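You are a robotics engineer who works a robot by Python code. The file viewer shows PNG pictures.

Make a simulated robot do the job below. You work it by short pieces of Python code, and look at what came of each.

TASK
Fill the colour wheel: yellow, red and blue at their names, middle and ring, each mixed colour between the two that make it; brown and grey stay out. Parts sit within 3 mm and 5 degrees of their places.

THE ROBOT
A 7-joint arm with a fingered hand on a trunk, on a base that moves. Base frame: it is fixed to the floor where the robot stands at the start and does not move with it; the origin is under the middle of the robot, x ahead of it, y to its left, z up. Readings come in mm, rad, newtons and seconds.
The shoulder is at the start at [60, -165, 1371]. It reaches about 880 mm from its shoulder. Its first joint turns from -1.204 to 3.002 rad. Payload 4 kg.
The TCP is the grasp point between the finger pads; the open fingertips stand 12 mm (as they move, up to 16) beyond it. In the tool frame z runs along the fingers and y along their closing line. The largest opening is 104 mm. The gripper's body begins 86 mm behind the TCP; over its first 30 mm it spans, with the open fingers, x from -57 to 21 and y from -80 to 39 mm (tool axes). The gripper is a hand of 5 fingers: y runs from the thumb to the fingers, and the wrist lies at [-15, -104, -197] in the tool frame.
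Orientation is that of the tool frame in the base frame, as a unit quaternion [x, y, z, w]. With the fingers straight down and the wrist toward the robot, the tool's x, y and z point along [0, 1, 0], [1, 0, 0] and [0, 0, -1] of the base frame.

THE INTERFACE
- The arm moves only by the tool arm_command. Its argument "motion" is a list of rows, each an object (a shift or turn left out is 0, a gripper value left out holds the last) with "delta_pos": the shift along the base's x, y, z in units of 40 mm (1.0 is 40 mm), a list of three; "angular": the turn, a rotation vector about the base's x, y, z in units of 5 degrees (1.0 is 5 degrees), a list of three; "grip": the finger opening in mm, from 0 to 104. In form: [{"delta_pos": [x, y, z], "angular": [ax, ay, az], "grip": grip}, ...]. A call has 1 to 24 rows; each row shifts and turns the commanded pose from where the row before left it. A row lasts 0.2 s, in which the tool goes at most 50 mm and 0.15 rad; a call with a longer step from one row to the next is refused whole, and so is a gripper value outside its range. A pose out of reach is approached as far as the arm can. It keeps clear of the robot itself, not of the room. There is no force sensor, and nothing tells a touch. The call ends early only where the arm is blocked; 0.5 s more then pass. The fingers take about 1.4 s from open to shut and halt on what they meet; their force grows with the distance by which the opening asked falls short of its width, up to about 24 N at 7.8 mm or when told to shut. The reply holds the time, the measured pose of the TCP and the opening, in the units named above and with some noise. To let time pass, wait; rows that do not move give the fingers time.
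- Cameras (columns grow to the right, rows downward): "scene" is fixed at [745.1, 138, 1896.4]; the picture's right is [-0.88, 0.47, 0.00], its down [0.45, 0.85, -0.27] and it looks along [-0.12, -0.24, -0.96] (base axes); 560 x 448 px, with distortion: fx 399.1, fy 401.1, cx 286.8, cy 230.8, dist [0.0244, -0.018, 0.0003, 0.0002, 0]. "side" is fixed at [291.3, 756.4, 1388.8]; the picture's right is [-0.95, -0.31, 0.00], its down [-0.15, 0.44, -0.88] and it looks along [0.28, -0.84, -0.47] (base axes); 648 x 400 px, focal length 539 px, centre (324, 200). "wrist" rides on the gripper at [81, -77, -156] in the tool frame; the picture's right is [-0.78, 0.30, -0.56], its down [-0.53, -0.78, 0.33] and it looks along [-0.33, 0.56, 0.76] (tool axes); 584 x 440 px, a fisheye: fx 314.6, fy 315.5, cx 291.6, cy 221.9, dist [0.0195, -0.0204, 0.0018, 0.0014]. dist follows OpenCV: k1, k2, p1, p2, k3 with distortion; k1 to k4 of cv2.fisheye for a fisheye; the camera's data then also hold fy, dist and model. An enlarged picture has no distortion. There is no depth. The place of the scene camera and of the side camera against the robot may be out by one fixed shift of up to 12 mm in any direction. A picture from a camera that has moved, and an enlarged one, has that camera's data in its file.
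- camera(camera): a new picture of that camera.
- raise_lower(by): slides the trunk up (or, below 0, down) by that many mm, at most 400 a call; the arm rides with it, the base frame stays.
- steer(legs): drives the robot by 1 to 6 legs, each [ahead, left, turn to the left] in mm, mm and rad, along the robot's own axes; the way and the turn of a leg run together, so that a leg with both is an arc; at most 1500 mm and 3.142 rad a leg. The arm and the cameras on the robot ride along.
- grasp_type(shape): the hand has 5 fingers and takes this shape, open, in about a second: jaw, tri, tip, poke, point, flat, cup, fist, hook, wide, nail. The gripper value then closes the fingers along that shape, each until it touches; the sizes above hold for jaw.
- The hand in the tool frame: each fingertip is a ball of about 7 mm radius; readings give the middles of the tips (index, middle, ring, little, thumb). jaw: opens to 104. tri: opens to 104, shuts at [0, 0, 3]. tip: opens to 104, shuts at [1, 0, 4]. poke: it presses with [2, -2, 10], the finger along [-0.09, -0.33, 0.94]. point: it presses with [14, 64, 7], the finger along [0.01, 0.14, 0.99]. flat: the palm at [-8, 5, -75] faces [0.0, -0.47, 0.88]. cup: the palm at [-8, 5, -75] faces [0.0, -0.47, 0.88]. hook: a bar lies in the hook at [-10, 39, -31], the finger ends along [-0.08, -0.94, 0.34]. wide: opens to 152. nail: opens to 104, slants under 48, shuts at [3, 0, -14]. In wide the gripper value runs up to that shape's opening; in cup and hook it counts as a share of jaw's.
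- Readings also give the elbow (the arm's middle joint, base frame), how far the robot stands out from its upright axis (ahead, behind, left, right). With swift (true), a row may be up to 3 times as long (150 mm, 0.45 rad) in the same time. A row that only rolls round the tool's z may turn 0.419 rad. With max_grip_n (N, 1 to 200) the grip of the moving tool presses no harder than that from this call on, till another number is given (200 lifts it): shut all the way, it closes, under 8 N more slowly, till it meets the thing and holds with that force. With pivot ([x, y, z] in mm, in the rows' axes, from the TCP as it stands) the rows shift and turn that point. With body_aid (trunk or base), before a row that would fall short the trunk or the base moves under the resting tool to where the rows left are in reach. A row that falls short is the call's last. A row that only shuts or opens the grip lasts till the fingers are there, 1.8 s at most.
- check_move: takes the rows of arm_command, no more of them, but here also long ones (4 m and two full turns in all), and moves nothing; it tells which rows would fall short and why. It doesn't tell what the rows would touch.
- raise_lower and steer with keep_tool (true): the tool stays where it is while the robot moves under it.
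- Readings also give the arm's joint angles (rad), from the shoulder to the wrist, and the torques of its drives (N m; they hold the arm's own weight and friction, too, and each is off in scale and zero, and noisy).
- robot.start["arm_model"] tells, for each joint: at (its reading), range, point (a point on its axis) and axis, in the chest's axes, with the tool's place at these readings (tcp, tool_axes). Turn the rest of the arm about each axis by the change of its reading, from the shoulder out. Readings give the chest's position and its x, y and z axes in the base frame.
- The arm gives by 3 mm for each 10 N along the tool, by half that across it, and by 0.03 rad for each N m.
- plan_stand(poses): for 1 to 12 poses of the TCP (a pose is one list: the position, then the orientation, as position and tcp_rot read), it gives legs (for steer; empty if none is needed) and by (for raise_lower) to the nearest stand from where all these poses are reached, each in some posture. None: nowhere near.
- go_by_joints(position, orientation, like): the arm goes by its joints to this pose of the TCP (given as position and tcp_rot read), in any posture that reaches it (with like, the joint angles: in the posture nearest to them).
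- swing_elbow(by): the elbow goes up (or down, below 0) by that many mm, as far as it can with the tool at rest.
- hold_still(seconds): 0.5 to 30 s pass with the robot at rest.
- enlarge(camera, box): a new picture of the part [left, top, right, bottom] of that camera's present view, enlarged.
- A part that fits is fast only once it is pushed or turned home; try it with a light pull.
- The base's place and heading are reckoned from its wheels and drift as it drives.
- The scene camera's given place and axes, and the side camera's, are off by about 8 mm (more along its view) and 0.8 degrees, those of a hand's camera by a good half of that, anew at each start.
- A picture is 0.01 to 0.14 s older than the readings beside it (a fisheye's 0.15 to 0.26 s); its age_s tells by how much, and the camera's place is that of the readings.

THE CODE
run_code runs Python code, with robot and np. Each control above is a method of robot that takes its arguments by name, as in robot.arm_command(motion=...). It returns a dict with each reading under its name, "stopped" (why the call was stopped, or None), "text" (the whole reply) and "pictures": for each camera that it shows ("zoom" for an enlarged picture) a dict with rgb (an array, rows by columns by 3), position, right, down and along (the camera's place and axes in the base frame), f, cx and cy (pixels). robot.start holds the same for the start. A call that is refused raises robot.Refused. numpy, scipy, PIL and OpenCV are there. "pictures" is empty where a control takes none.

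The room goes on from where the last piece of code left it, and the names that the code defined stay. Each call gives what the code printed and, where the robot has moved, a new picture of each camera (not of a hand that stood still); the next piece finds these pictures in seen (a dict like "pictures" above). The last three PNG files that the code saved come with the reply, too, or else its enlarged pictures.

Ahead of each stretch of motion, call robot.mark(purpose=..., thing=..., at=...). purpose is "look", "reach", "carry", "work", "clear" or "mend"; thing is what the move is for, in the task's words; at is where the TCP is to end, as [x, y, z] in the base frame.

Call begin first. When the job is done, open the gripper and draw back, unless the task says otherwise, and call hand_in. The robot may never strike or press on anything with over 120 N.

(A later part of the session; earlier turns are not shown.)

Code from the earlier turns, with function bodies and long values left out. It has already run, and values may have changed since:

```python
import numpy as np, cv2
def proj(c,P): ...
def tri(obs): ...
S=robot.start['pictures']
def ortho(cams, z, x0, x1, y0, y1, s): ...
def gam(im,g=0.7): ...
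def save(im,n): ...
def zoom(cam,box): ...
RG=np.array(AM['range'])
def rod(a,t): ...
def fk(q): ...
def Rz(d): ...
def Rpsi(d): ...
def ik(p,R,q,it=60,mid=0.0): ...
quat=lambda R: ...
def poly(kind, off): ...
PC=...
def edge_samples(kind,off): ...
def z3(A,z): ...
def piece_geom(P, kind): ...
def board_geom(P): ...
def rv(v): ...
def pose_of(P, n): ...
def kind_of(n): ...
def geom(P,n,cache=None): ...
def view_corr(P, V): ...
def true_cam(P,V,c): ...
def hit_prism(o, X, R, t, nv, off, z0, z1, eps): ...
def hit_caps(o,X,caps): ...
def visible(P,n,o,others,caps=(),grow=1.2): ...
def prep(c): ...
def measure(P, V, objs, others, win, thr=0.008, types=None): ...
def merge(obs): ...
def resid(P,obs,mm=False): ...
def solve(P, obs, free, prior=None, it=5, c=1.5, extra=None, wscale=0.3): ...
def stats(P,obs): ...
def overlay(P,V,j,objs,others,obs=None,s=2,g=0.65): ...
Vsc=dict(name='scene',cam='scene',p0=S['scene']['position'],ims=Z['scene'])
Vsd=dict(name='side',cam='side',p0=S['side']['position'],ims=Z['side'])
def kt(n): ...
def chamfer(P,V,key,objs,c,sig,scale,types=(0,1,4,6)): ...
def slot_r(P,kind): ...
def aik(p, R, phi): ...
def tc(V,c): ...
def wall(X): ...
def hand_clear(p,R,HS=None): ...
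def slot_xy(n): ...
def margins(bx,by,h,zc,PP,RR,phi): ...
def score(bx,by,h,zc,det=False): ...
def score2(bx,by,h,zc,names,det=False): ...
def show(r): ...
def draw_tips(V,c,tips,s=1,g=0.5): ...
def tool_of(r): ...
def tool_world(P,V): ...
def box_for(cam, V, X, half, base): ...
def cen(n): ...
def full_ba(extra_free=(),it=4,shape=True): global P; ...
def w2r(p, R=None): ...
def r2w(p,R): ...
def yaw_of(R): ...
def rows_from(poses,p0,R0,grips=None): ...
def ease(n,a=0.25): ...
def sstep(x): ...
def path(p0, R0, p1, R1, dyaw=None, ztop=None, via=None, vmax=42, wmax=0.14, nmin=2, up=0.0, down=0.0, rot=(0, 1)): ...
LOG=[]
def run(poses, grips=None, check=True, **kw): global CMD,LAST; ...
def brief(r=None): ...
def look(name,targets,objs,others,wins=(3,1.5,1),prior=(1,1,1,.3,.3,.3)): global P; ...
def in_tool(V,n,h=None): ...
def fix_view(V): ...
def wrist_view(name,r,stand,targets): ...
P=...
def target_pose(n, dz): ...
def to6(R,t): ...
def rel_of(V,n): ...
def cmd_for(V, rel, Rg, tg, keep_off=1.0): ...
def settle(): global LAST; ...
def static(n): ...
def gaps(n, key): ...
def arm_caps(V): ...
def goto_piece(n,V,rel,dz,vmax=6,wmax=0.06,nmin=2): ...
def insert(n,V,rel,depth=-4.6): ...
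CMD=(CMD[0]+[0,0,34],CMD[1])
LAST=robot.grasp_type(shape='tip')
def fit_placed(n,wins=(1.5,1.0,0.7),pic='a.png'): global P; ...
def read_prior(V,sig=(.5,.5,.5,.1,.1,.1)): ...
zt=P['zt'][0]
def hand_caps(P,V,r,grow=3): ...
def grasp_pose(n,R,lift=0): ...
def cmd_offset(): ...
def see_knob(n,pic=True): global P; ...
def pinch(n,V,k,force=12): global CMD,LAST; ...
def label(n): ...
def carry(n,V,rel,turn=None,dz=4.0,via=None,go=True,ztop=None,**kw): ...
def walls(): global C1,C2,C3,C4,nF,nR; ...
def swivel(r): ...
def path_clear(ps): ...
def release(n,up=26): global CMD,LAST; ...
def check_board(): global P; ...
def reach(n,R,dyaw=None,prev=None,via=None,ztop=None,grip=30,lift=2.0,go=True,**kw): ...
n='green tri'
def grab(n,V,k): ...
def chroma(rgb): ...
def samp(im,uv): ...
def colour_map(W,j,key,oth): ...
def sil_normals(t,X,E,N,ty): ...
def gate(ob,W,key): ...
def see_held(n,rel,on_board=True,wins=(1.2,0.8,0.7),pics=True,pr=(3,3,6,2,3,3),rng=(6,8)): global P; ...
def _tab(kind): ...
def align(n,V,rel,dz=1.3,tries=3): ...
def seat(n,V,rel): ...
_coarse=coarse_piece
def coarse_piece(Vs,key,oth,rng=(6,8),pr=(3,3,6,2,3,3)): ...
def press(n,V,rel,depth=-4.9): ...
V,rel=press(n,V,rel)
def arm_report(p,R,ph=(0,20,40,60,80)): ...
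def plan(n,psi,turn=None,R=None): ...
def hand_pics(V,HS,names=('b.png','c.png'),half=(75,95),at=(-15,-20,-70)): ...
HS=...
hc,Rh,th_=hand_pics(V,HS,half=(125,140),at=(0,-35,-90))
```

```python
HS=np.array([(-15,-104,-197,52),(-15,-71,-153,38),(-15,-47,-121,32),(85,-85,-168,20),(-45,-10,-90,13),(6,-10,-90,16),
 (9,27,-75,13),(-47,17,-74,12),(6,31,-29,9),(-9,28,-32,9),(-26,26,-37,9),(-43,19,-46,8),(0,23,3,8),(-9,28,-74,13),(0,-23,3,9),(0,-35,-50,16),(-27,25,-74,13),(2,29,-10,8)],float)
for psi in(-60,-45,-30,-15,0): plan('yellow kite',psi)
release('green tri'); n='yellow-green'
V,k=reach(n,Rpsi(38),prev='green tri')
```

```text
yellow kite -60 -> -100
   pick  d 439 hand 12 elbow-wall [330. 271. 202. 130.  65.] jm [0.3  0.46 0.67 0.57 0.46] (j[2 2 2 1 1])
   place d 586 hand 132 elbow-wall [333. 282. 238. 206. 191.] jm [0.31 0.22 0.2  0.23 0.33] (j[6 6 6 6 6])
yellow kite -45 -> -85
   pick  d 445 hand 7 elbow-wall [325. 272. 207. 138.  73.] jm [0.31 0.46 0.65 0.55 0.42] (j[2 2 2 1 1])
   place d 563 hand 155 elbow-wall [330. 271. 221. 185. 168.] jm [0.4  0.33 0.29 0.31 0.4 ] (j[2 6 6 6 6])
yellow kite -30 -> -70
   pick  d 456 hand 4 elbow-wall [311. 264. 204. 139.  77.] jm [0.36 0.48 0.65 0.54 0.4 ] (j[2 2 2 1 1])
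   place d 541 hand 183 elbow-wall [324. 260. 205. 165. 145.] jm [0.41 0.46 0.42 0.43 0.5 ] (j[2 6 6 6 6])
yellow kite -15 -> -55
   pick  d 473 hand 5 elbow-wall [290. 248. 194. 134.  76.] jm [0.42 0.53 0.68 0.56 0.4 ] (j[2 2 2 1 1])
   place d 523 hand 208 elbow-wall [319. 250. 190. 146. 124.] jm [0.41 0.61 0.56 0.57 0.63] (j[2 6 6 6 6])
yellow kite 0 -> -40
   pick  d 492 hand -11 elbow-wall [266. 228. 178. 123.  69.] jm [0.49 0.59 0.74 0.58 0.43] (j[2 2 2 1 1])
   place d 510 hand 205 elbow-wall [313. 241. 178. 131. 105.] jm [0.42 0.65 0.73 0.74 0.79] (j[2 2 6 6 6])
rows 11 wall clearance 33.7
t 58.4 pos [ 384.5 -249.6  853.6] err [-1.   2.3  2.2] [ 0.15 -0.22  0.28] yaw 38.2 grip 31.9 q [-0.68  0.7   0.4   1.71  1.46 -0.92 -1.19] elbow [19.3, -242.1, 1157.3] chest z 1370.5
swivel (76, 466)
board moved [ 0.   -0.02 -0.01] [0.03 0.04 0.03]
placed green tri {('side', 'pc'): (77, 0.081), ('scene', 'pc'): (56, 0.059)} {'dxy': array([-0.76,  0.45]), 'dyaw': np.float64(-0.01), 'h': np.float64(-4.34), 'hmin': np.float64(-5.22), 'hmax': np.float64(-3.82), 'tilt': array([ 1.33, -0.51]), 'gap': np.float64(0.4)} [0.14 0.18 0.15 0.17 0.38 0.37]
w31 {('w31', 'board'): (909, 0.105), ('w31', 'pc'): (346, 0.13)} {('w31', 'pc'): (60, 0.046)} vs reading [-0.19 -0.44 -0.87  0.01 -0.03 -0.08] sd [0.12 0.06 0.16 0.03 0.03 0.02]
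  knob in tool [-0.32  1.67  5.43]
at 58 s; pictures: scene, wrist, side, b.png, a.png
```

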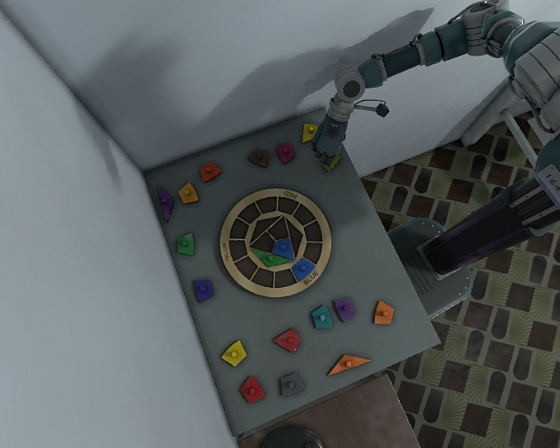

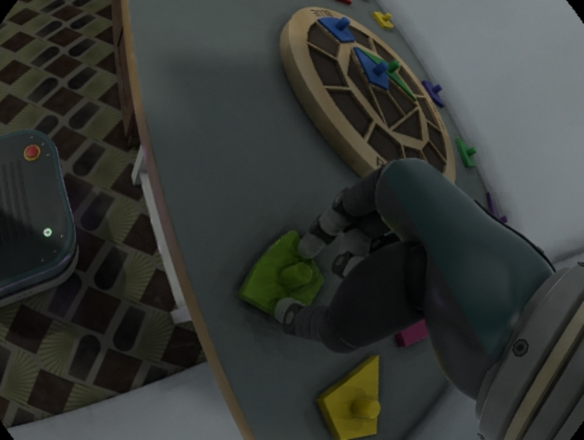

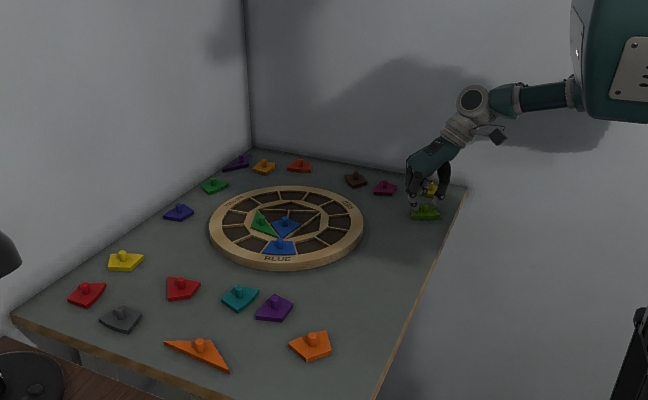

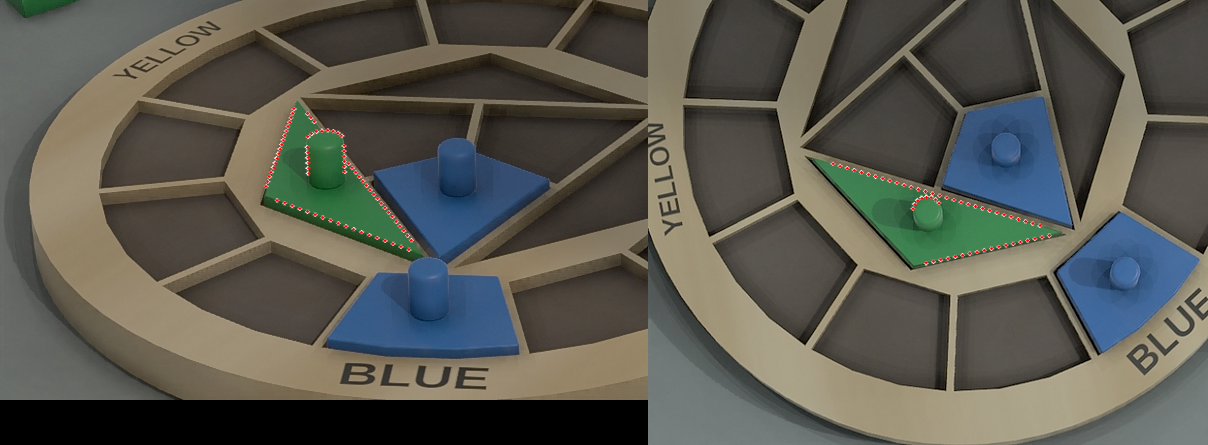

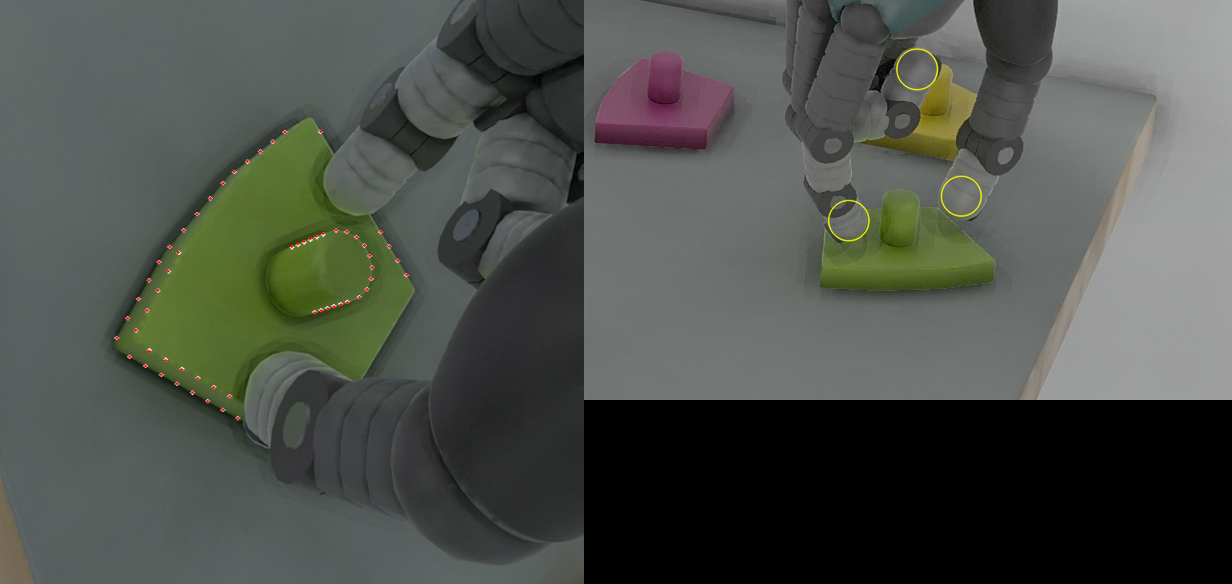

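```python
_pinch=pinch
def grab(n,V,k):
    rel=_pinch(n,V,k); f=np.array(LAST['fingertips']); mid=(f[0]+f[4])/2
    kn=rel[1]+rel[0][:,2]*(P['th'][0]+10); sh=np.array([0,mid[1]+0.6-kn[1],0]); sh-=rel[0][:,2]*(sh@rel[0][:,2])
    V,rel=see_held(n,(rel[0],rel[1]+sh),on_board=False,pr=(2,2,5,0.5,1,1),pics=False,rng=(3,8)); kk=in_tool(V,n+'#h'); print('  knob',kk.round(2),'turned',(P['p_'+n+'#h'][:3]-P['p_'+n]).round(2))
    assert 3.5<LAST['gripper_width']<9 and abs(kk[0])<2.5 and V['q']>0.45,'odd grip'
    return V,rel
def good(V): return V['q']>0.45 and V['res']<0.2
def place(n,V,rel):
    if not good(V): print('doubtful fit'); return V,rel,False
    V,rel,ok=align(n,V,rel)
    if not ok: print('not aligned'); return V,rel,False
    V,rel=seat(n,V,rel); g=gaps(n,n+'#h')
    if -3.6<g['h']<-1.0 and g['hmax']<-0.5: V,rel=press(n,V,rel); g=gaps(n,n+'#h')
    ok=g['h']<-3.6 and g['hmax']<-2.5; print('seated',ok); return V,rel,ok
V,rel=grab(n,V,k)
V,rel=carry(n,V,rel)
V,rel,ok=place(n,V,rel)
```

```text
t 60.6 pos [ 386.8 -250.6  850.9] err [0.2 0.8 1.6] [ 0.15 -0.22  0.28] yaw 38.2 grip 8.3 q [-0.67  0.7   0.39  1.7   1.46 -0.92 -1.19] elbow [23.1, -242.7, 1160.8] chest z 1370.5
[1.2, 10.9, 4.1] [0.0, -12.8, 3.2]
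w32 {('w32', 'board'): (912, 0.098), ('w32', 'pc'): (285, 0.168)} vs reading [-0.54  0.87  0.03  0.02 -0.07 -0.11]
  held q 0.78 {('w32', 'pc'): (48, 0.038), ('side', 'pc'): (39, 0.11), ('scene', 'pc'): (42, 0.12)} sd [0.09 0.08 0.21 0.12 0.35 0.26] fine-coarse [-0.03  0.13 -0.02  0.39 -0.38  0.07]
  slip [-0.57  0.39  0.04] [ 0.06 -0.22 -0.03]
  knob [1.15 0.06 3.62] turned [-0.18  0.41 -0.09]
t 65.2 pos [740.9 -80.9 873.2] err [0.6 2.3 1.1] [-0.05 -0.11  0.06] yaw -59.4 grip 8.8 q [ 0.55  0.16 -0.36  1.09 -0.32 -1.38  1.34] elbow [355.5, -64.6, 1090.4] chest z 1371.3
15 rows [1.2, 10.9, 4.1] [-0.1, -11.9, 3.5]
w33 {('w33', 'board'): (273, 0.073), ('w33', 'pc'): (308, 0.112)} vs reading [ 0.58 -0.34  0.09  0.14  0.07  0.01]
  held q 0.76 {('w33', 'pc'): (49, 0.051), ('side', 'pc'): (62, 0.1), ('scene', 'pc'): (13, 0.123)} sd [0.08 0.11 0.21 0.13 0.25 0.34] fine-coarse [ 0.02 -0.39 -0.07 -0.03  1.09  0.35]
  slip [ 0.74 -0.57  0.72] [ 1.55 -0.22  3.69]
   {'dxy': array([1.79, 1.11]), 'dyaw': np.float64(-3.78), 'h': np.float64(2.81), 'hmin': np.float64(1.78), 'hmax': np.float64(3.66), 'tilt': array([1.19, 1.17]), 'gap': np.float64(-3.17)}
w34 {('w34', 'board'): (264, 0.045), ('w34', 'pc'): (317, 0.12)} vs reading [ 0.37  0.92 -0.18  0.1   0.05  0.04]
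  held q 0.74 {('w34', 'pc'): (50, 0.071), ('side', 'pc'): (52, 0.095), ('scene', 'pc'): (15, 0.062)} sd [0.08 0.11 0.2  0.15 0.28 0.39] fine-coarse [-0.09 -0.16  0.35  0.16  1.32  0.4 ]
  slip [-0.85 -0.11  0.12] [ 0.73 -0.4  -3.98]
   {'dxy': array([-0.37,  0.34]), 'dyaw': np.float64(4.06), 'h': np.float64(1.72), 'hmin': np.float64(1.23), 'hmax': np.float64(2.16), 'tilt': array([0.28, 0.8 ]), 'gap': np.float64(-1.51)}
w35 {('w35', 'board'): (260, 0.053), ('w35', 'pc'): (315, 0.136)} vs reading [ 0.37  0.79 -0.25  0.11  0.12 -0.01]
  held q 0.76 {('w35', 'pc'): (49, 0.06), ('side', 'pc'): (52, 0.108), ('scene', 'pc'): (14, 0.085)} sd [0.08 0.11 0.21 0.14 0.26 0.39] fine-coarse [ 0.02 -0.36  0.12  0.08  1.16  0.27]
  slip [ 0.02 -0.07 -0.2 ] [-0.12 -0.13 -0.22]
   {'dxy': array([-0.48, -0.51]), 'dyaw': np.float64(0.16), 'h': np.float64(1.56), 'hmin': np.float64(1.42), 'hmax': np.float64(1.69), 'tilt': array([-0.19,  0.15]), 'gap': np.float64(0.01)}
t 69.6 pos [740.2 -81.4 866.6] err [1.7 2.2 2.6] [-0.19  0.04  0.3 ] yaw -59.6 grip 8.7 q [ 0.52  0.16 -0.38  1.09 -0.36 -1.35  1.38] elbow [351.5, -63.7, 1088.3] chest z 1371.3
w36 {('w36', 'board'): (235, 0.054), ('w36', 'pc'): (312, 0.128)} vs reading [-0.15 -0.02 -0.48  0.13  0.1   0.01]
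  held q 1.00 {('w36', 'pc'): (24, 0.056), ('side', 'pc'): (38, 0.046)} sd [0.14 0.16 0.33 0.18 0.31 0.41] fine-coarse [-0.16 -0.09 -0.73  0.05 -0.13  0.31]
  slip [-0.18  0.   -0.06] [ 0.03 -0.37  0.71]
   {'dxy': array([ 0.15, -0.02]), 'dyaw': np.float64(-0.54), 'h': np.float64(-4.22), 'hmin': np.float64(-4.48), 'hmax': np.float64(-3.95), 'tilt': array([-0.31,  0.45]), 'gap': np.float64(0.28)}
seated True
at 70 s; pictures: scene, wrist, side, a.png
```

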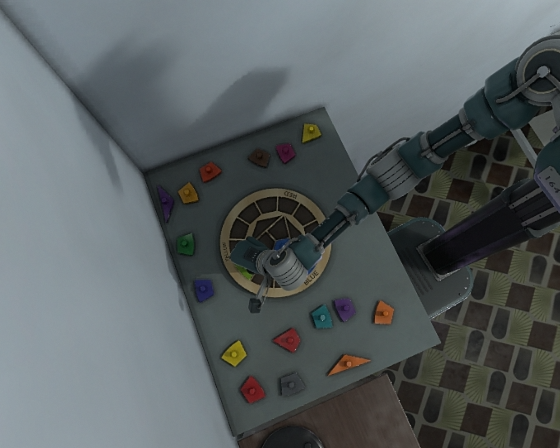

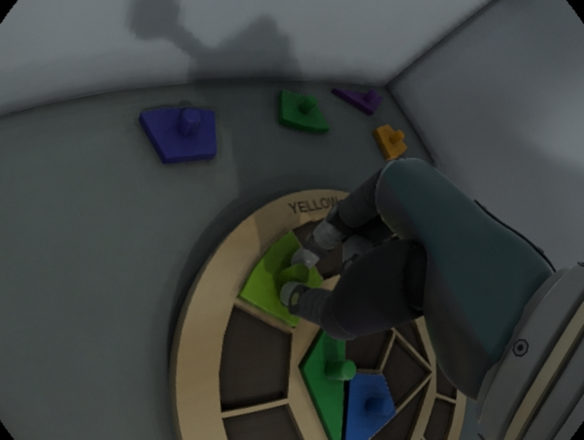

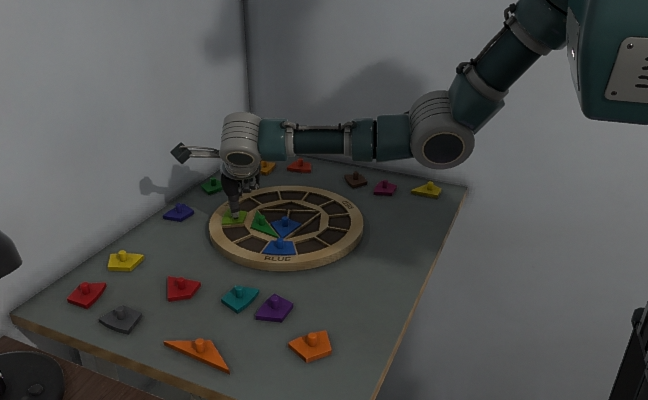

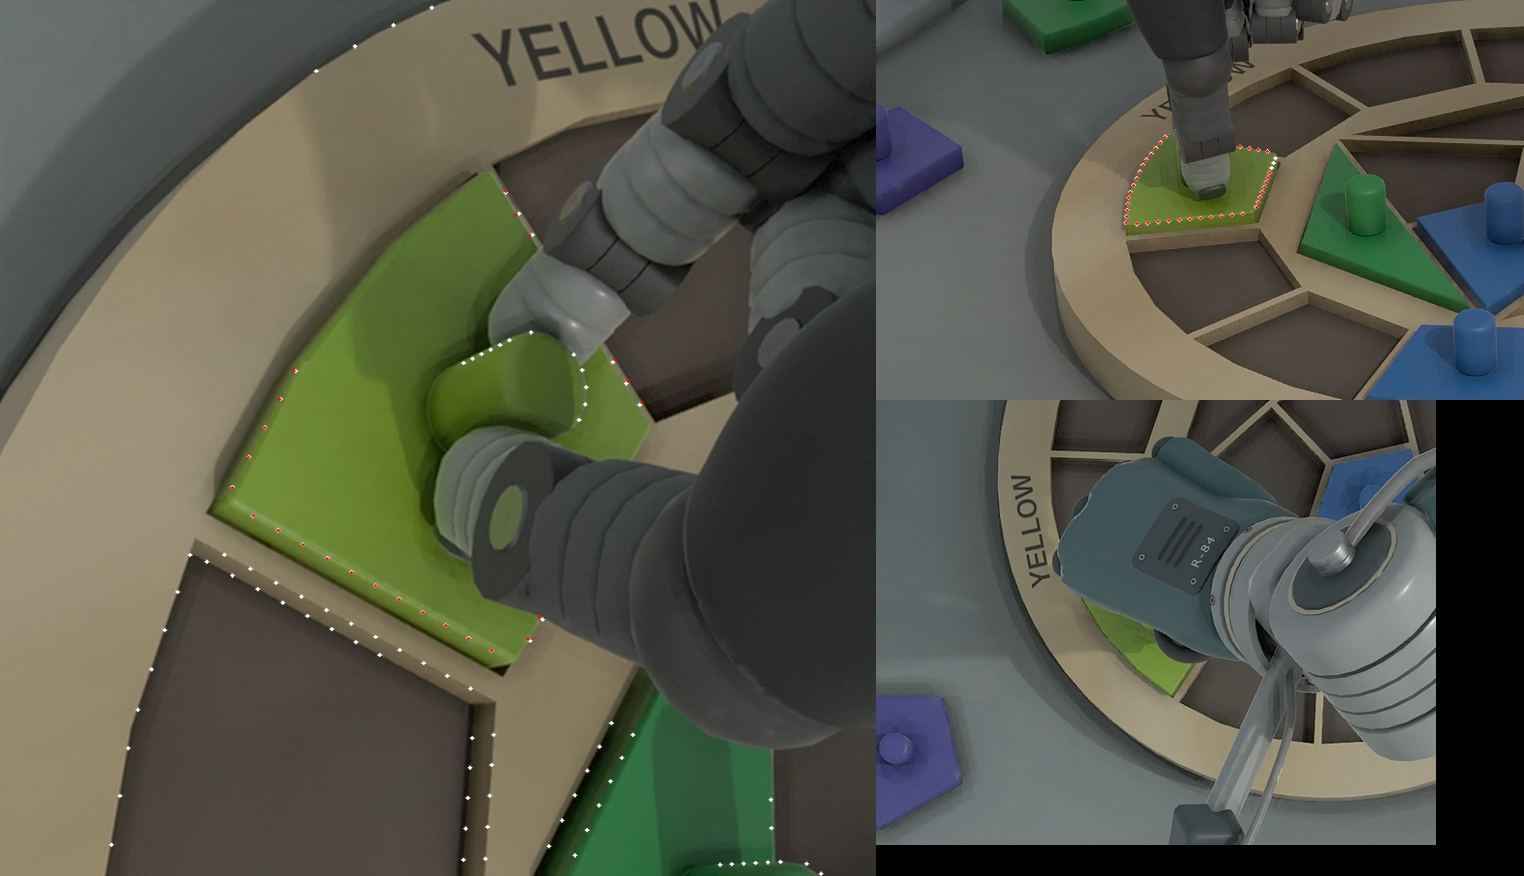

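```python
def Rh(psi,roll=0,pitch=0): return Rpsi(psi)@rv(np.radians([0,-roll,0]))@rv(np.radians([pitch,0,0]))
plan('yellow kite',-52,R=Rh(-52,6)); print(arm_report(np.r_[P['p_yellow kite'][:2],zt+21],Rh(-52,6),ph=(80,100,120,140)))
assert hand_clear(np.r_[P['p_yellow kite'][:2],zt+21],Rh(-52,6))>11
release('yellow-green'); n='yellow kite'
V,k=reach(n,Rh(-52,6),prev='yellow-green')
```

```text
yellow kite -52 -> -92
   pick  d 439 hand 14 elbow-wall [330. 270. 199. 127.  63.] jm [0.3  0.47 0.67 0.58 0.47] (j[2 2 2 1 1])
   place d 590 hand 126 elbow-wall [333. 283. 240. 209. 194.] jm [0.32 0.23 0.21 0.24 0.33] (j[6 6 6 6 6])
d 439 hand 14 elbow-wall [ 63.  13. -16. -20.] jm [0.47 0.41 0.46 0.7 ] (j[1 1 1 4])
rows 13 wall clearance 13.2
t 75.8 pos [ 390.6 -353.9  851.1] err [ 1.5  2.7 -0.1] [ 0.07 -0.08  0.34] yaw -51.8 grip 28.9 q [-0.67  0.76  0.24  1.83  0.1  -1.    1.18] elbow [29.7, -254.6, 1166.6] chest z 1371.6
swivel (78, 439)
board moved [ 0. -0. -0.] [0.04 0.04 0.03]
placed yellow-green {('side', 'pc'): (64, 0.085), ('scene', 'pc'): (29, 0.182)} {'dxy': array([0.1, 0.2]), 'dyaw': np.float64(-0.89), 'h': np.float64(-4.19), 'hmin': np.float64(-4.45), 'hmax': np.float64(-3.91), 'tilt': array([-0.3 ,  0.48]), 'gap': np.float64(0.07)} [0.15 0.19 0.41 0.17 0.31 0.4 ]
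w37 {('w37', 'board'): (21, 0.373), ('w37', 'pc'): (240, 0.105)} {('w37', 'pc'): (73, 0.045)} vs reading [ 0.57 -0.49  1.09  0.05 -0.05 -0.01] sd [0.07 0.17 0.24 0.15 0.1  0.07]
  knob in tool [-1.43 -0.84  5.24]
at 76 s; pictures: scene, wrist, side, b.png, a.png
```

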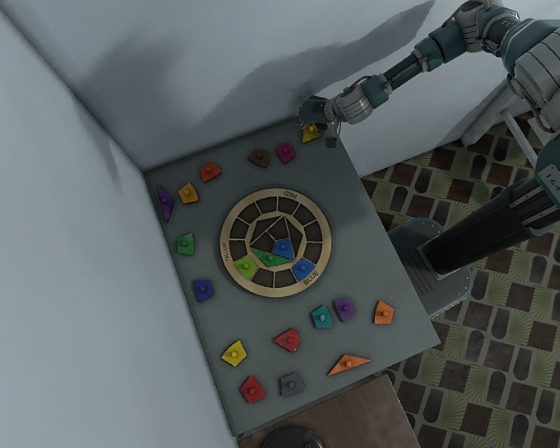

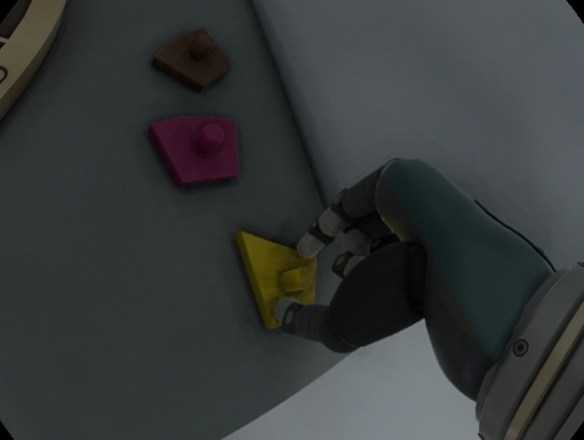

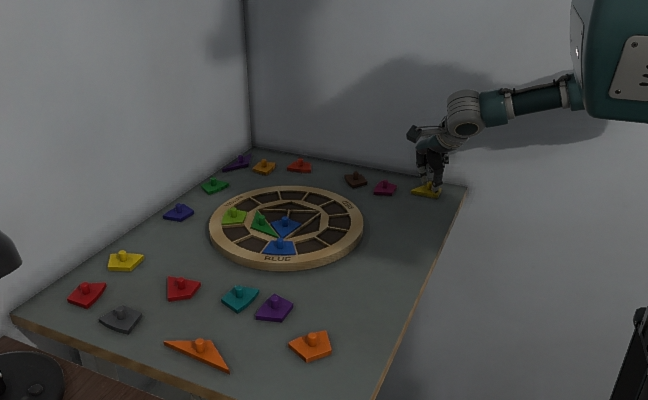

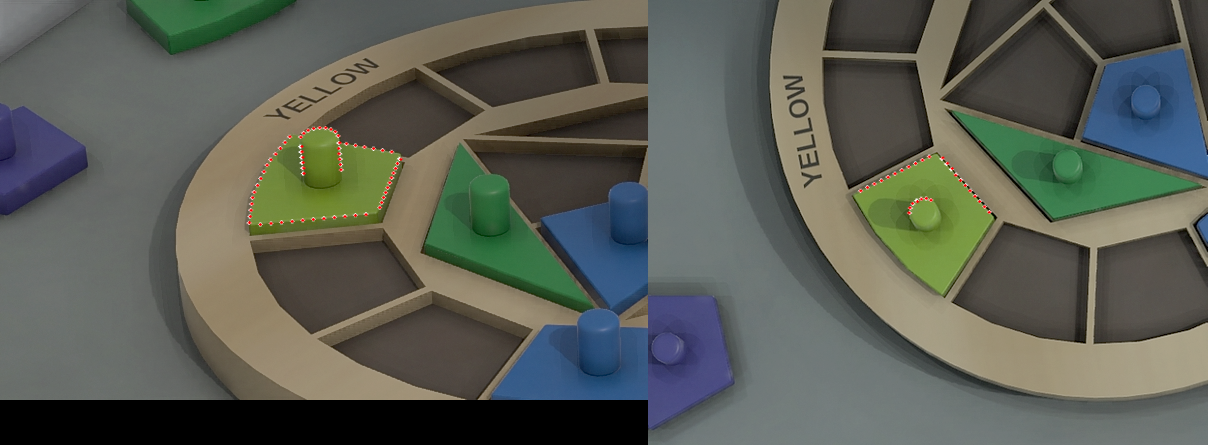

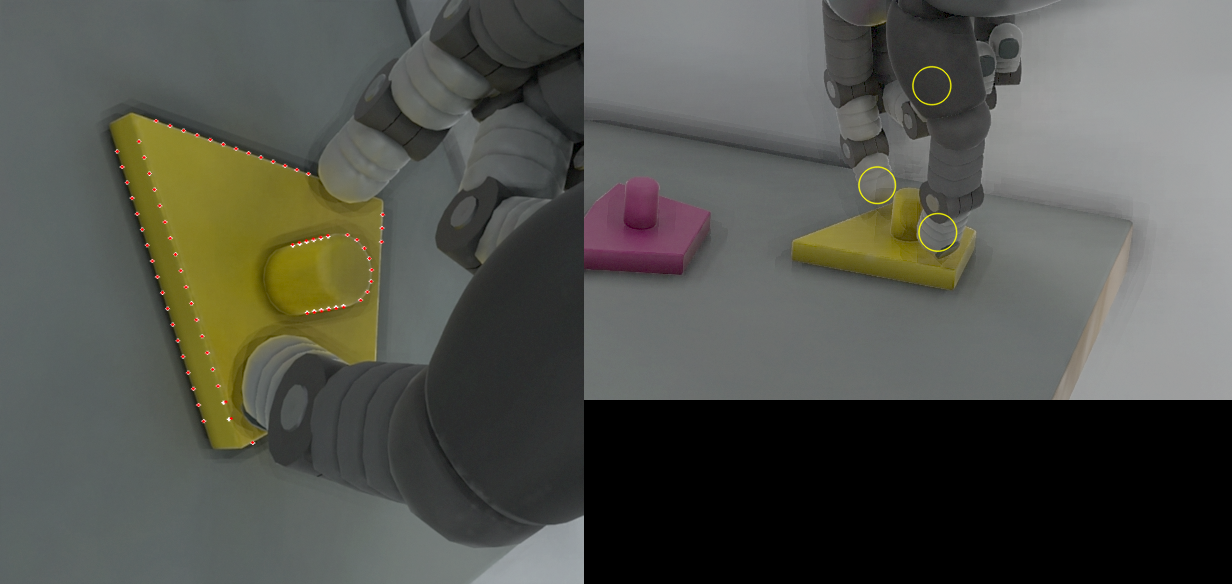

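```python
GT=np.array([0.3,0.3,3.3])
V,rel=grab(n,V,k)
print('clear',path_clear(carry(n,V,rel,go=False)))
V,rel=carry(n,V,rel)
V,rel,ok=place(n,V,rel)
```

```text
t 78.2 pos [ 388.7 -354.5  852.9] err [1.8 2.4 3.4] [ 0.07 -0.08  0.34] yaw -51.8 grip 7.9 q [-0.68  0.75  0.24  1.83  0.1  -0.99  1.19] elbow [27.2, -254.5, 1166.8] chest z 1371.6
[1.1, 8.3, 3.5] [-0.3, -14.5, 2.7]
w38 {('w38', 'board'): (20, 0.361), ('w38', 'pc'): (166, 0.125)} vs reading [ 0.34  0.2  -1.62 -0.01  0.03 -0.19]
  held q 0.70 {('w38', 'pc'): (57, 0.062), ('side', 'pc'): (60, 0.148), ('scene', 'pc'): (39, 0.227)} sd [0.1  0.13 0.3  0.15 0.3  0.37] fine-coarse [-0.02 -0.07  0.28  0.3  -0.21 -0.2 ]
  slip [-0.32  0.81 -1.71] [-0.22 -0.04 -1.28]
  knob [ 0.34 -1.71  4.04] turned [-1.2   1.91  1.11]
clear 12.7
t 81.6 pos [ 666.1 -119.3  874.6] err [1.3 0.8 2.4] [-0.2  -0.02  0.1 ] yaw -93.6 grip 7.5 q [ 0.55  0.16 -0.31  1.08 -0.33 -1.79  1.71] elbow [359.6, -68.6, 1093.0] chest z 1372.2
12 rows [1.1, 8.3, 3.5] [-0.1, -12.7, 1.9]
w39 {('w39', 'board'): (507, 0.036), ('w39', 'pc'): (197, 0.133)} vs reading [ 1.23  0.69 -0.53  0.36 -0.    0.13]
  held q 0.63 {('w39', 'pc'): (55, 0.057), ('side', 'pc'): (64, 0.106), ('scene', 'pc'): (8, 0.244)} sd [0.14 0.12 0.26 0.14 0.32 0.37] fine-coarse [-0.58 -0.31 -0.87 -0.43  2.22  0.93]
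  slip [-0.07 -0.45  0.26] [ 2.54  0.03 -2.32]
   {'dxy': array([ 0.26, -0.65]), 'dyaw': np.float64(2.13), 'h': np.float64(3.75), 'hmin': np.float64(2.31), 'hmax': np.float64(5.36), 'tilt': array([ 2.85, -0.11]), 'gap': np.float64(-0.86)}
w40 {('w40', 'board'): (519, 0.039), ('w40', 'pc'): (197, 0.127)} vs reading [ 1.39  0.1  -0.32  0.17  0.03 -0.01]
  held q 0.65 {('w40', 'pc'): (55, 0.035), ('side', 'pc'): (52, 0.077), ('scene', 'pc'): (7, 0.046)} sd [0.13 0.13 0.27 0.16 0.35 0.4 ] fine-coarse [-0.65 -0.83  0.8  -1.13 -0.48 -1.  ]
  slip [ 0.02 -0.07 -0.28] [ 0.34 -0.69  0.35]
   {'dxy': array([-0.69,  0.69]), 'dyaw': np.float64(-0.58), 'h': np.float64(1.56), 'hmin': np.float64(1.01), 'hmax': np.float64(1.89), 'tilt': array([0.52, 0.58]), 'gap': np.float64(-0.45)}
t 85.1 pos [ 665.9 -116.7  866.2] err [0.8 2.1 2.5] [0.09 0.05 0.33] yaw -94.9 grip 7.3 q [ 0.56  0.14 -0.33  1.01 -0.38 -1.78  1.78] elbow [365.8, -55.7, 1094.0] chest z 1371.9
w41 {('w41', 'board'): (514, 0.036), ('w41', 'pc'): (188, 0.14)} vs reading [ 0.57  0.05 -0.28  0.04  0.06 -0.08]
  held q 1.00 {('w41', 'pc'): (37, 0.029), ('side', 'pc'): (28, 0.072), ('scene', 'pc'): (4, 0.015)} sd [0.24 0.16 0.36 0.17 0.34 0.58] fine-coarse [ 0.09  0.15  0.34  0.03  0.07 -0.22]
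  slip [ 0.07 -0.16 -0.05] [ 0.06  0.23 -0.33]
   {'dxy': array([-0.3 ,  0.22]), 'dyaw': np.float64(0.53), 'h': np.float64(-4.19), 'hmin': np.float64(-4.24), 'hmax': np.float64(-4.15), 'tilt': array([-0.1 , -0.03]), 'gap': np.float64(0.08)}
seated True
at 85 s; pictures: scene, wrist, side, a.png
```

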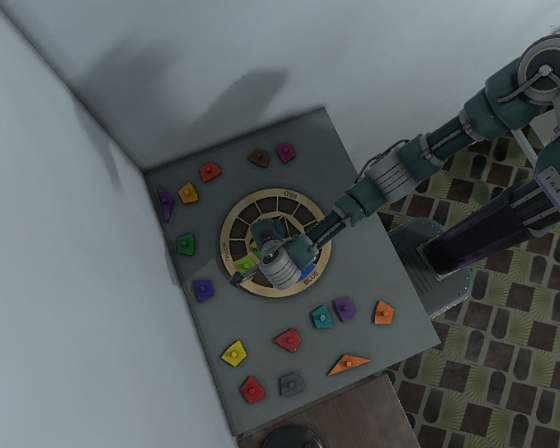

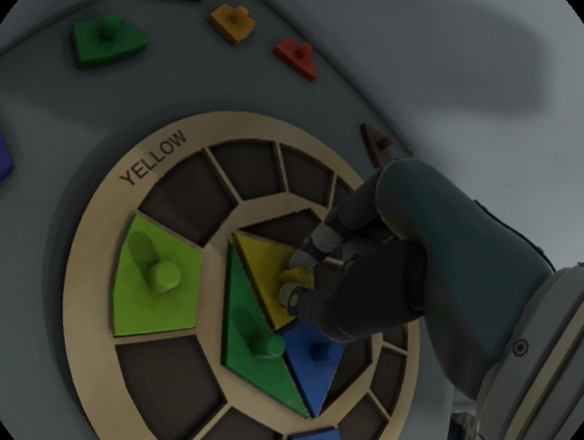

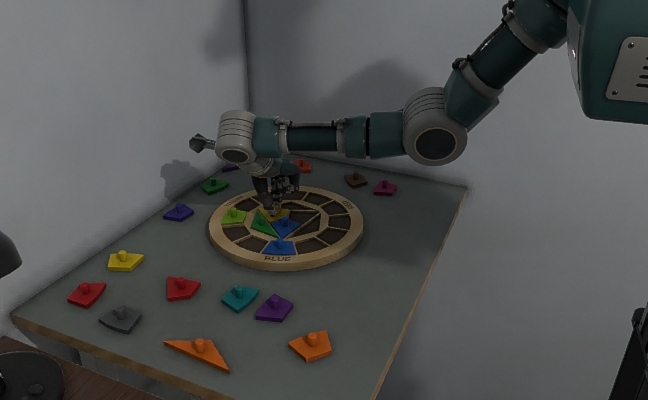

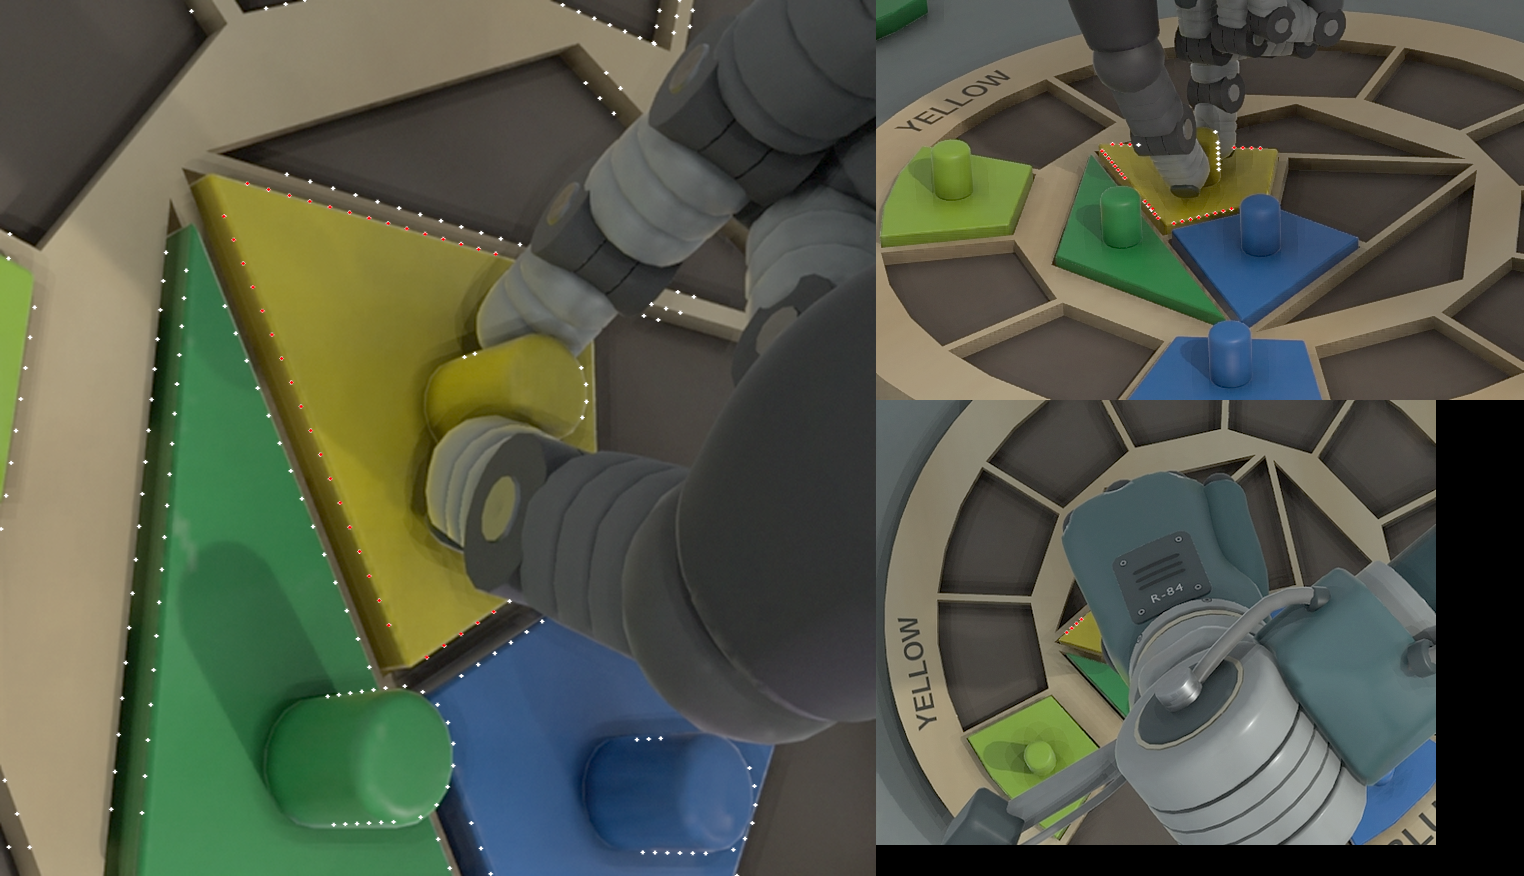

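```python
def precheck(n,R,turn=None,dyaw=None):
    d=(P['board'][2]+PC[n][4]-P['p_'+n][2]+180)%360-180
    if turn is not None: d+=360*round((turn-d)/360)
    pg,Rg=grasp_pose(n,R); pl,Rl=w2r(target_pose(n,17)[1],Rz(d)@R)
    a=path(CMD[0],CMD[1],pg,Rg,dyaw=dyaw,ztop=zt+70,down=0.12); b=path(pg,Rg,pl,Rl,dyaw=d,ztop=zt+76,up=0.1,down=0.1)
    pick=lambda L,m:[L[i] for i in np.unique(np.round(np.linspace(0,len(L)-1,m)).astype(int))]
    c=robot.check_move(motion=rows_from(pick(a,9)+pick(b,15),*CMD)); print(n,round(yaw_of(R)),'clear',path_clear(a),path_clear(b),c['text'].split('\n')[0])
for psi in(-95,-105): plan('red-violet',psi,199); precheck('red-violet',Rh(psi),199)
```

```text
red-violet -95 -> 104
   pick  d 496 hand 57 elbow-wall [287. 218. 148.  87.  42.] jm [0.46 0.54 0.47 0.47 0.52] (j[2 6 6 6 6])
   place d 551 hand 154 elbow-wall [261. 201. 144.  96.  63.] jm [-0.05  0.09  0.28  0.49  0.7 ] (j[6 6 6 6 6])
red-violet -95 clear 58.0 58.1 every row is in reach
red-violet -105 -> 94
   pick  d 508 hand 57 elbow-wall [282. 213. 146.  88.  46.] jm [0.48 0.43 0.37 0.37 0.44] (j[2 6 6 6 6])
   place d 540 hand 147 elbow-wall [262. 201. 141.  90.  55.] jm [0.02 0.17 0.36 0.58 0.8 ] (j[6 6 6 6 6])
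red-violet -105 clear 58.1 58.1 every row is in reach
at 85 s; pictures: scene, wrist, side
```

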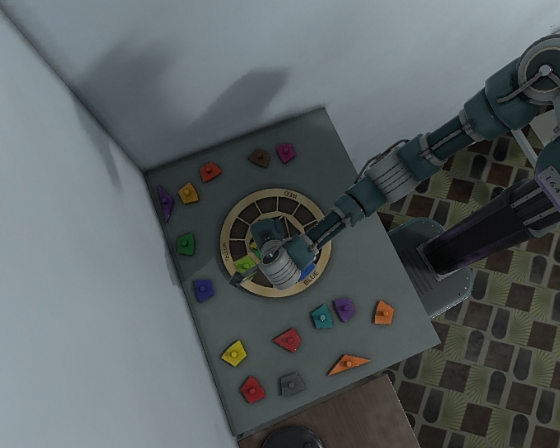

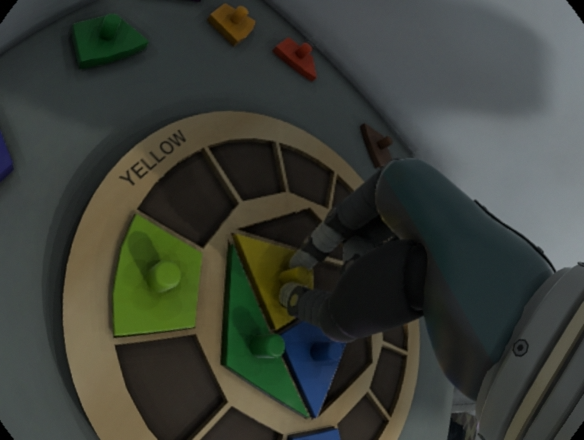

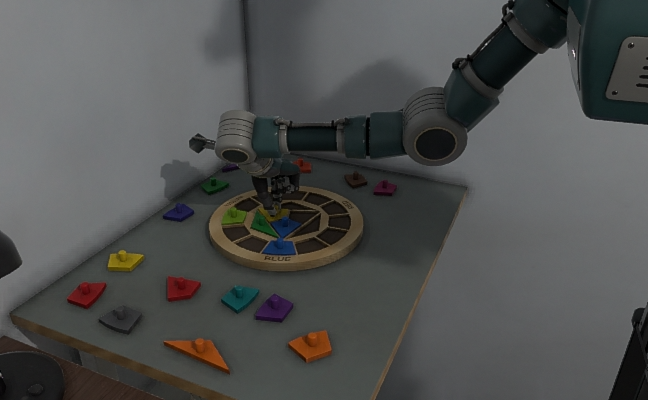

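```python
release('yellow kite'); n='red-violet'
V,k=reach(n,Rh(-102),prev='yellow kite')
assert np.abs(k[:2]).max()<4 and 2.5<k[2]<8
V,rel=grab(n,V,k)
print('clear',path_clear(carry(n,V,rel,turn=199,go=False)))
V,rel=carry(n,V,rel,turn=199,dz=5,wmax=0.144)
print(swivel(LAST))
```

```text
rows 10 wall clearance 56.0
t 90.6 pos [ 486.1 -331.   852.6] err [-0.9  3.   1.3] [0.15 0.24 0.19] yaw -101.9 grip 28.0 q [-0.04  0.51  0.08  1.55 -0.13 -1.63  1.68] elbow [176.8, -187.0, 1076.2] chest z 1371.0
swivel (40, 502)
board moved [ 0.01 -0.   -0.  ] [0.04 0.04 0.03]
placed yellow kite {('side', 'pc'): (54, 0.147), ('scene', 'pc'): (37, 0.069)} {'dxy': array([-0.56,  0.38]), 'dyaw': np.float64(0.33), 'h': np.float64(-4.06), 'hmin': np.float64(-4.19), 'hmax': np.float64(-3.92), 'tilt': array([ 0.13, -0.22]), 'gap': np.float64(-0.14)} [0.15 0.16 0.39 0.15 0.33 0.43]
w42 {('w42', 'board'): (23, 0.021), ('w42', 'pc'): (190, 0.115)} {('w42', 'pc'): (64, 0.057)} vs reading [ 2.07 -0.68 -0.45  0.11  0.01 -0.1 ] sd [0.09 0.1  0.16 0.18 0.1  0.06]
  knob in tool [-0.86  0.55  4.93]
t 92.9 pos [ 484.6 -333.   850.9] err [-1.2  1.   1.2] [0.15 0.24 0.19] yaw -101.9 grip 4.5 q [-0.04  0.51  0.08  1.55 -0.13 -1.63  1.68] elbow [174.1, -187.7, 1073.5] chest z 1371.0
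[1.2, 9.5, 4.8] [0.2, -13.1, 2.7]
w43 {('w43', 'board'): (1, 0.629), ('w43', 'pc'): (114, 0.092)} vs reading [ 1.73  0.66 -0.54  0.01  0.1  -0.26]
  held q 0.70 {('w43', 'pc'): (49, 0.028), ('side', 'pc'): (59, 0.124), ('scene', 'pc'): (11, 0.178)} sd [0.09 0.1  0.22 0.11 0.28 0.35] fine-coarse [-0.07  0.4  -0.32  0.36 -0.08  0.2 ]
  slip [-1.24 -0.64 -0.26] [ 0.11 -0.26 -0.23]
  knob [ 1.19 -1.8   3.42] turned [ 0.56  1.25 -0.04]
clear 55.9
Traceback (most recent call last):
  File "code49", line 7, in <module>
    V,rel=carry(n,V,rel,turn=199,dz=5,wmax=0.144)
          ~~~~~^^^^^^^^^^^^^^^^^^^^^^^^^^^^^^^^^^
  File "code35", line 11, in carry
    run(ps); settle(); brief(); print(len(ps),'rows',LAST['fingertips'][0],LAST['fingertips'][4])
    ~~~^^^^
RuntimeError: time: 97.1
position: [513.8, -220.7, 906.2]
tcp_rot: [0.658, 0.753, -0.002, -0.001]
gripper_width: 4.7
shape: tip
fingertips: [[0.5, 9.1, 4.8], [-8.8, -3.5, -58.0], [-25.9, -4.9, -65.3], [-36.6, -5.3, -70.0], [0.9, -12.3, 2.3]]
joint angles: [-0.374, 1.22, -0.213, 1.864, 0.726, -0.525, 0.468]
joint torques: [6.7, 11.2, 4.77, 3.3, -0.14, 0.48, 0.05]
elbow: [140.0, -333.9, 1254.4]
joints allow a turn about the tool's z of: [4.363, -0.175]
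trunk travel left (down, up): [-866.0, 44.0]
robot x, y, heading: [105.1, 143.9, -0.002]
stands out: [452.0, 240.0, 240.0, 561.0]
chest position: [108.7, 141.2, 1370.8]
chest axes: [[1.0, -0.0013, -0.0009], [0.0013, 1.0, 0.0038], [0.0009, -0.0038, 1.0]]
stopped in row 3: the arm was blocked; the commanded pose is now the measured one
at 97 s; pictures: scene, wrist, side, b.png, a.png
```

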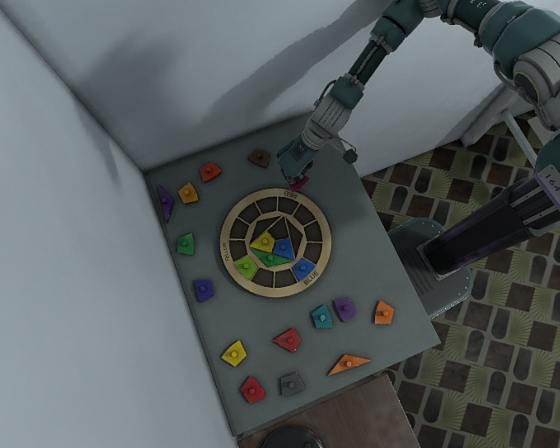

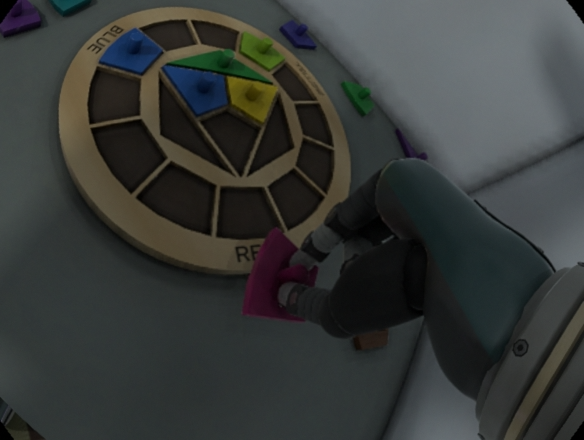

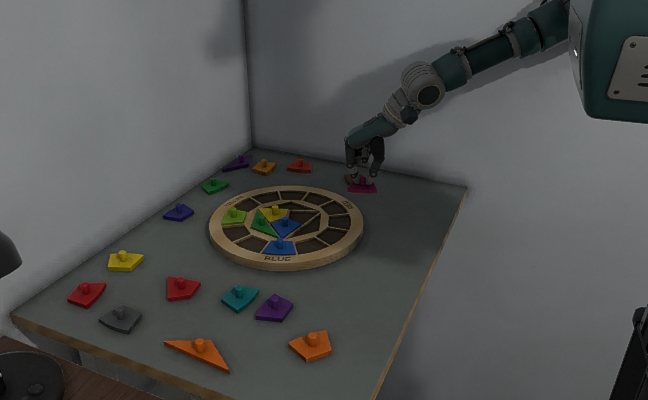

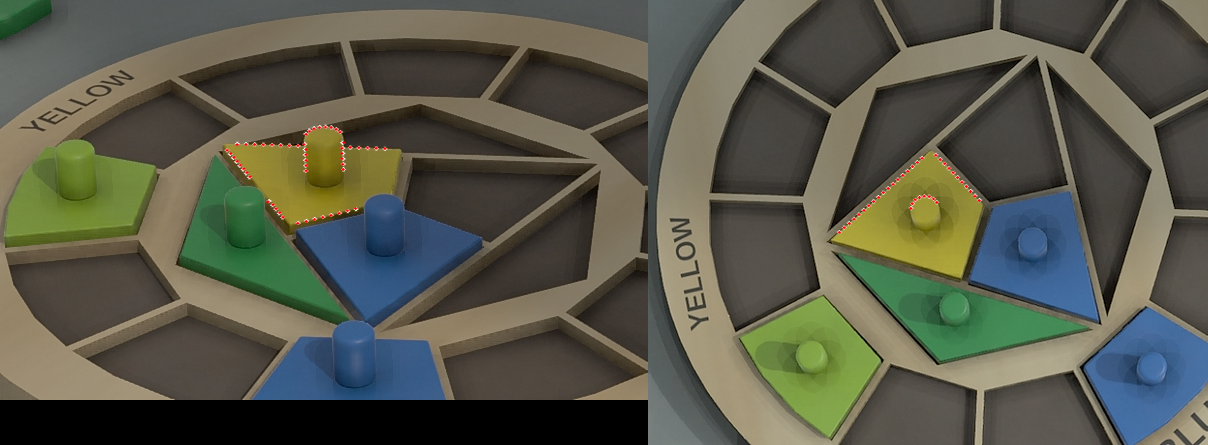

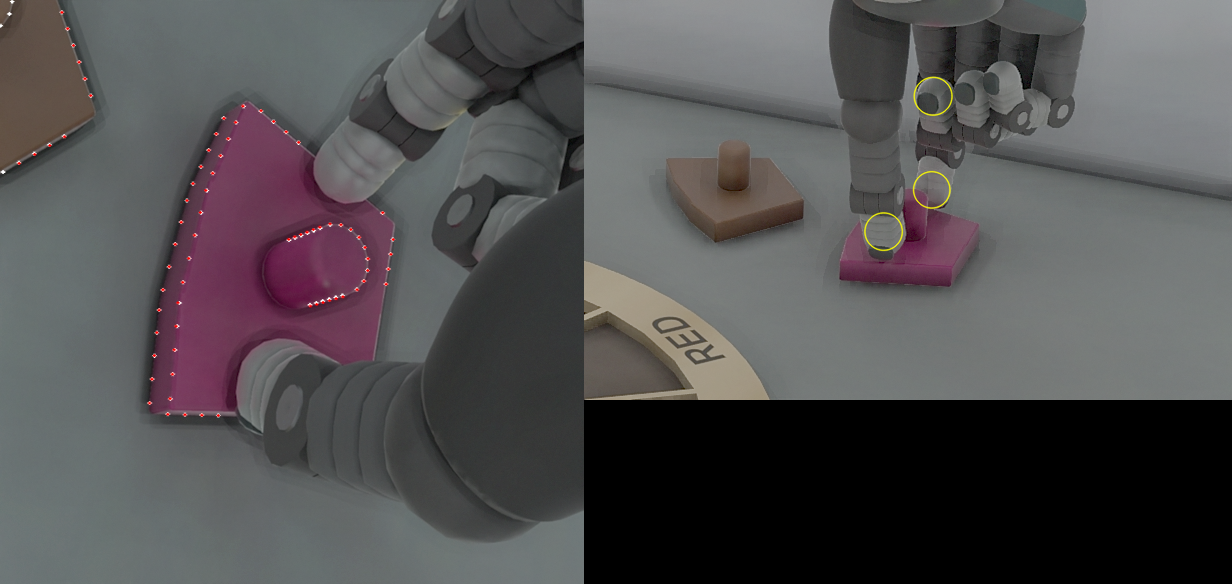

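```python
print(swivel(LAST), LOG[-2][1]['elbow'], swivel(LOG[-2][1]), yaw_of(LOG[-2][0][1]), LOG[-2][1]['joint angles'], LOG[-2][1]['stands out'])
Rt,pt=tool_of(LAST); C=np.array(LAST['chest axes']).T; o=np.array(LAST['chest position']); ph=np.arange(0,141,10.)
q,El,W,d=aik(((pt-o)@C)[None],(C.T@Rt)[None],np.radians(ph)); Ew=El[0]@C.T+o
for a,e,qq in zip(ph,Ew,q[0]): print(a,e.round(),round(wall(r2w(e,np.eye(3))[0])),qq.round(2))
save(gam(zoom('scene',[330,0,520,152])['rgb'],0.6),'a.png')
save(gam(zoom('side',[430,0,648,135])['rgb'],0.6),'b.png')
```

```text
(96, 429) [125.8, -330.2, 1236.5] (92, 423) -0.008863766818102662 [-0.435, 1.155, -0.112, 1.888, 0.618, -0.611, 0.599] [448.0, 240.0, 240.0, 555.0]
0.0 [ 186.  -36. 1031.] 364 [ 0.01  0.01  0.75  1.85  0.48 -1.44 -0.85]
10.0 [ 158.  -69. 1034.] 328 [-0.08  0.11  0.65  1.85  0.56 -1.37 -0.72]
20.0 [ 134. -105. 1042.] 290 [-0.15  0.22  0.55  1.85  0.63 -1.29 -0.6 ]
30.0 [ 115. -142. 1057.] 251 [-0.22  0.34  0.46  1.85  0.69 -1.2  -0.48]
40.0 [ 102. -179. 1076.] 213 [-0.28  0.47  0.37  1.85  0.75 -1.1  -0.36]
50.0 [  95. -214. 1101.] 177 [-0.33  0.6   0.29  1.85  0.79 -1.   -0.24]
60.0 [  94. -248. 1129.] 143 [-0.38  0.73  0.2   1.85  0.82 -0.9  -0.12]
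70.0 [  99. -279. 1160.] 114 [-0.41  0.86  0.11  1.85  0.83 -0.8   0.01]
80.0 [ 111. -305. 1193.] 89 [-0.42  1.    0.02  1.85  0.82 -0.69  0.15]
90.0 [ 128. -326. 1227.] 69 [-0.41  1.13 -0.1   1.85  0.79 -0.59  0.32]
100.0 [ 150. -342. 1261.] 56 [-0.34  1.26 -0.28  1.85  0.71 -0.49  0.52]
110.0 [ 177. -352. 1294.] 49 [-0.09  1.39 -0.63  1.85  0.57 -0.4   0.79]
120.0 [ 208. -355. 1325.] 48 [ 0.74  1.45 -1.56  1.85  0.33 -0.34  1.15]
130.0 [ 241. -352. 1354.] 55 [ 1.58  1.39 -2.5   1.85  0.01 -0.31  1.59]
140.0 [ 276. -343. 1378.] 68 [ 1.83  1.27 -2.86  1.85 -0.31 -0.33  2.04]
at 97 s; pictures: a.png, b.png
```

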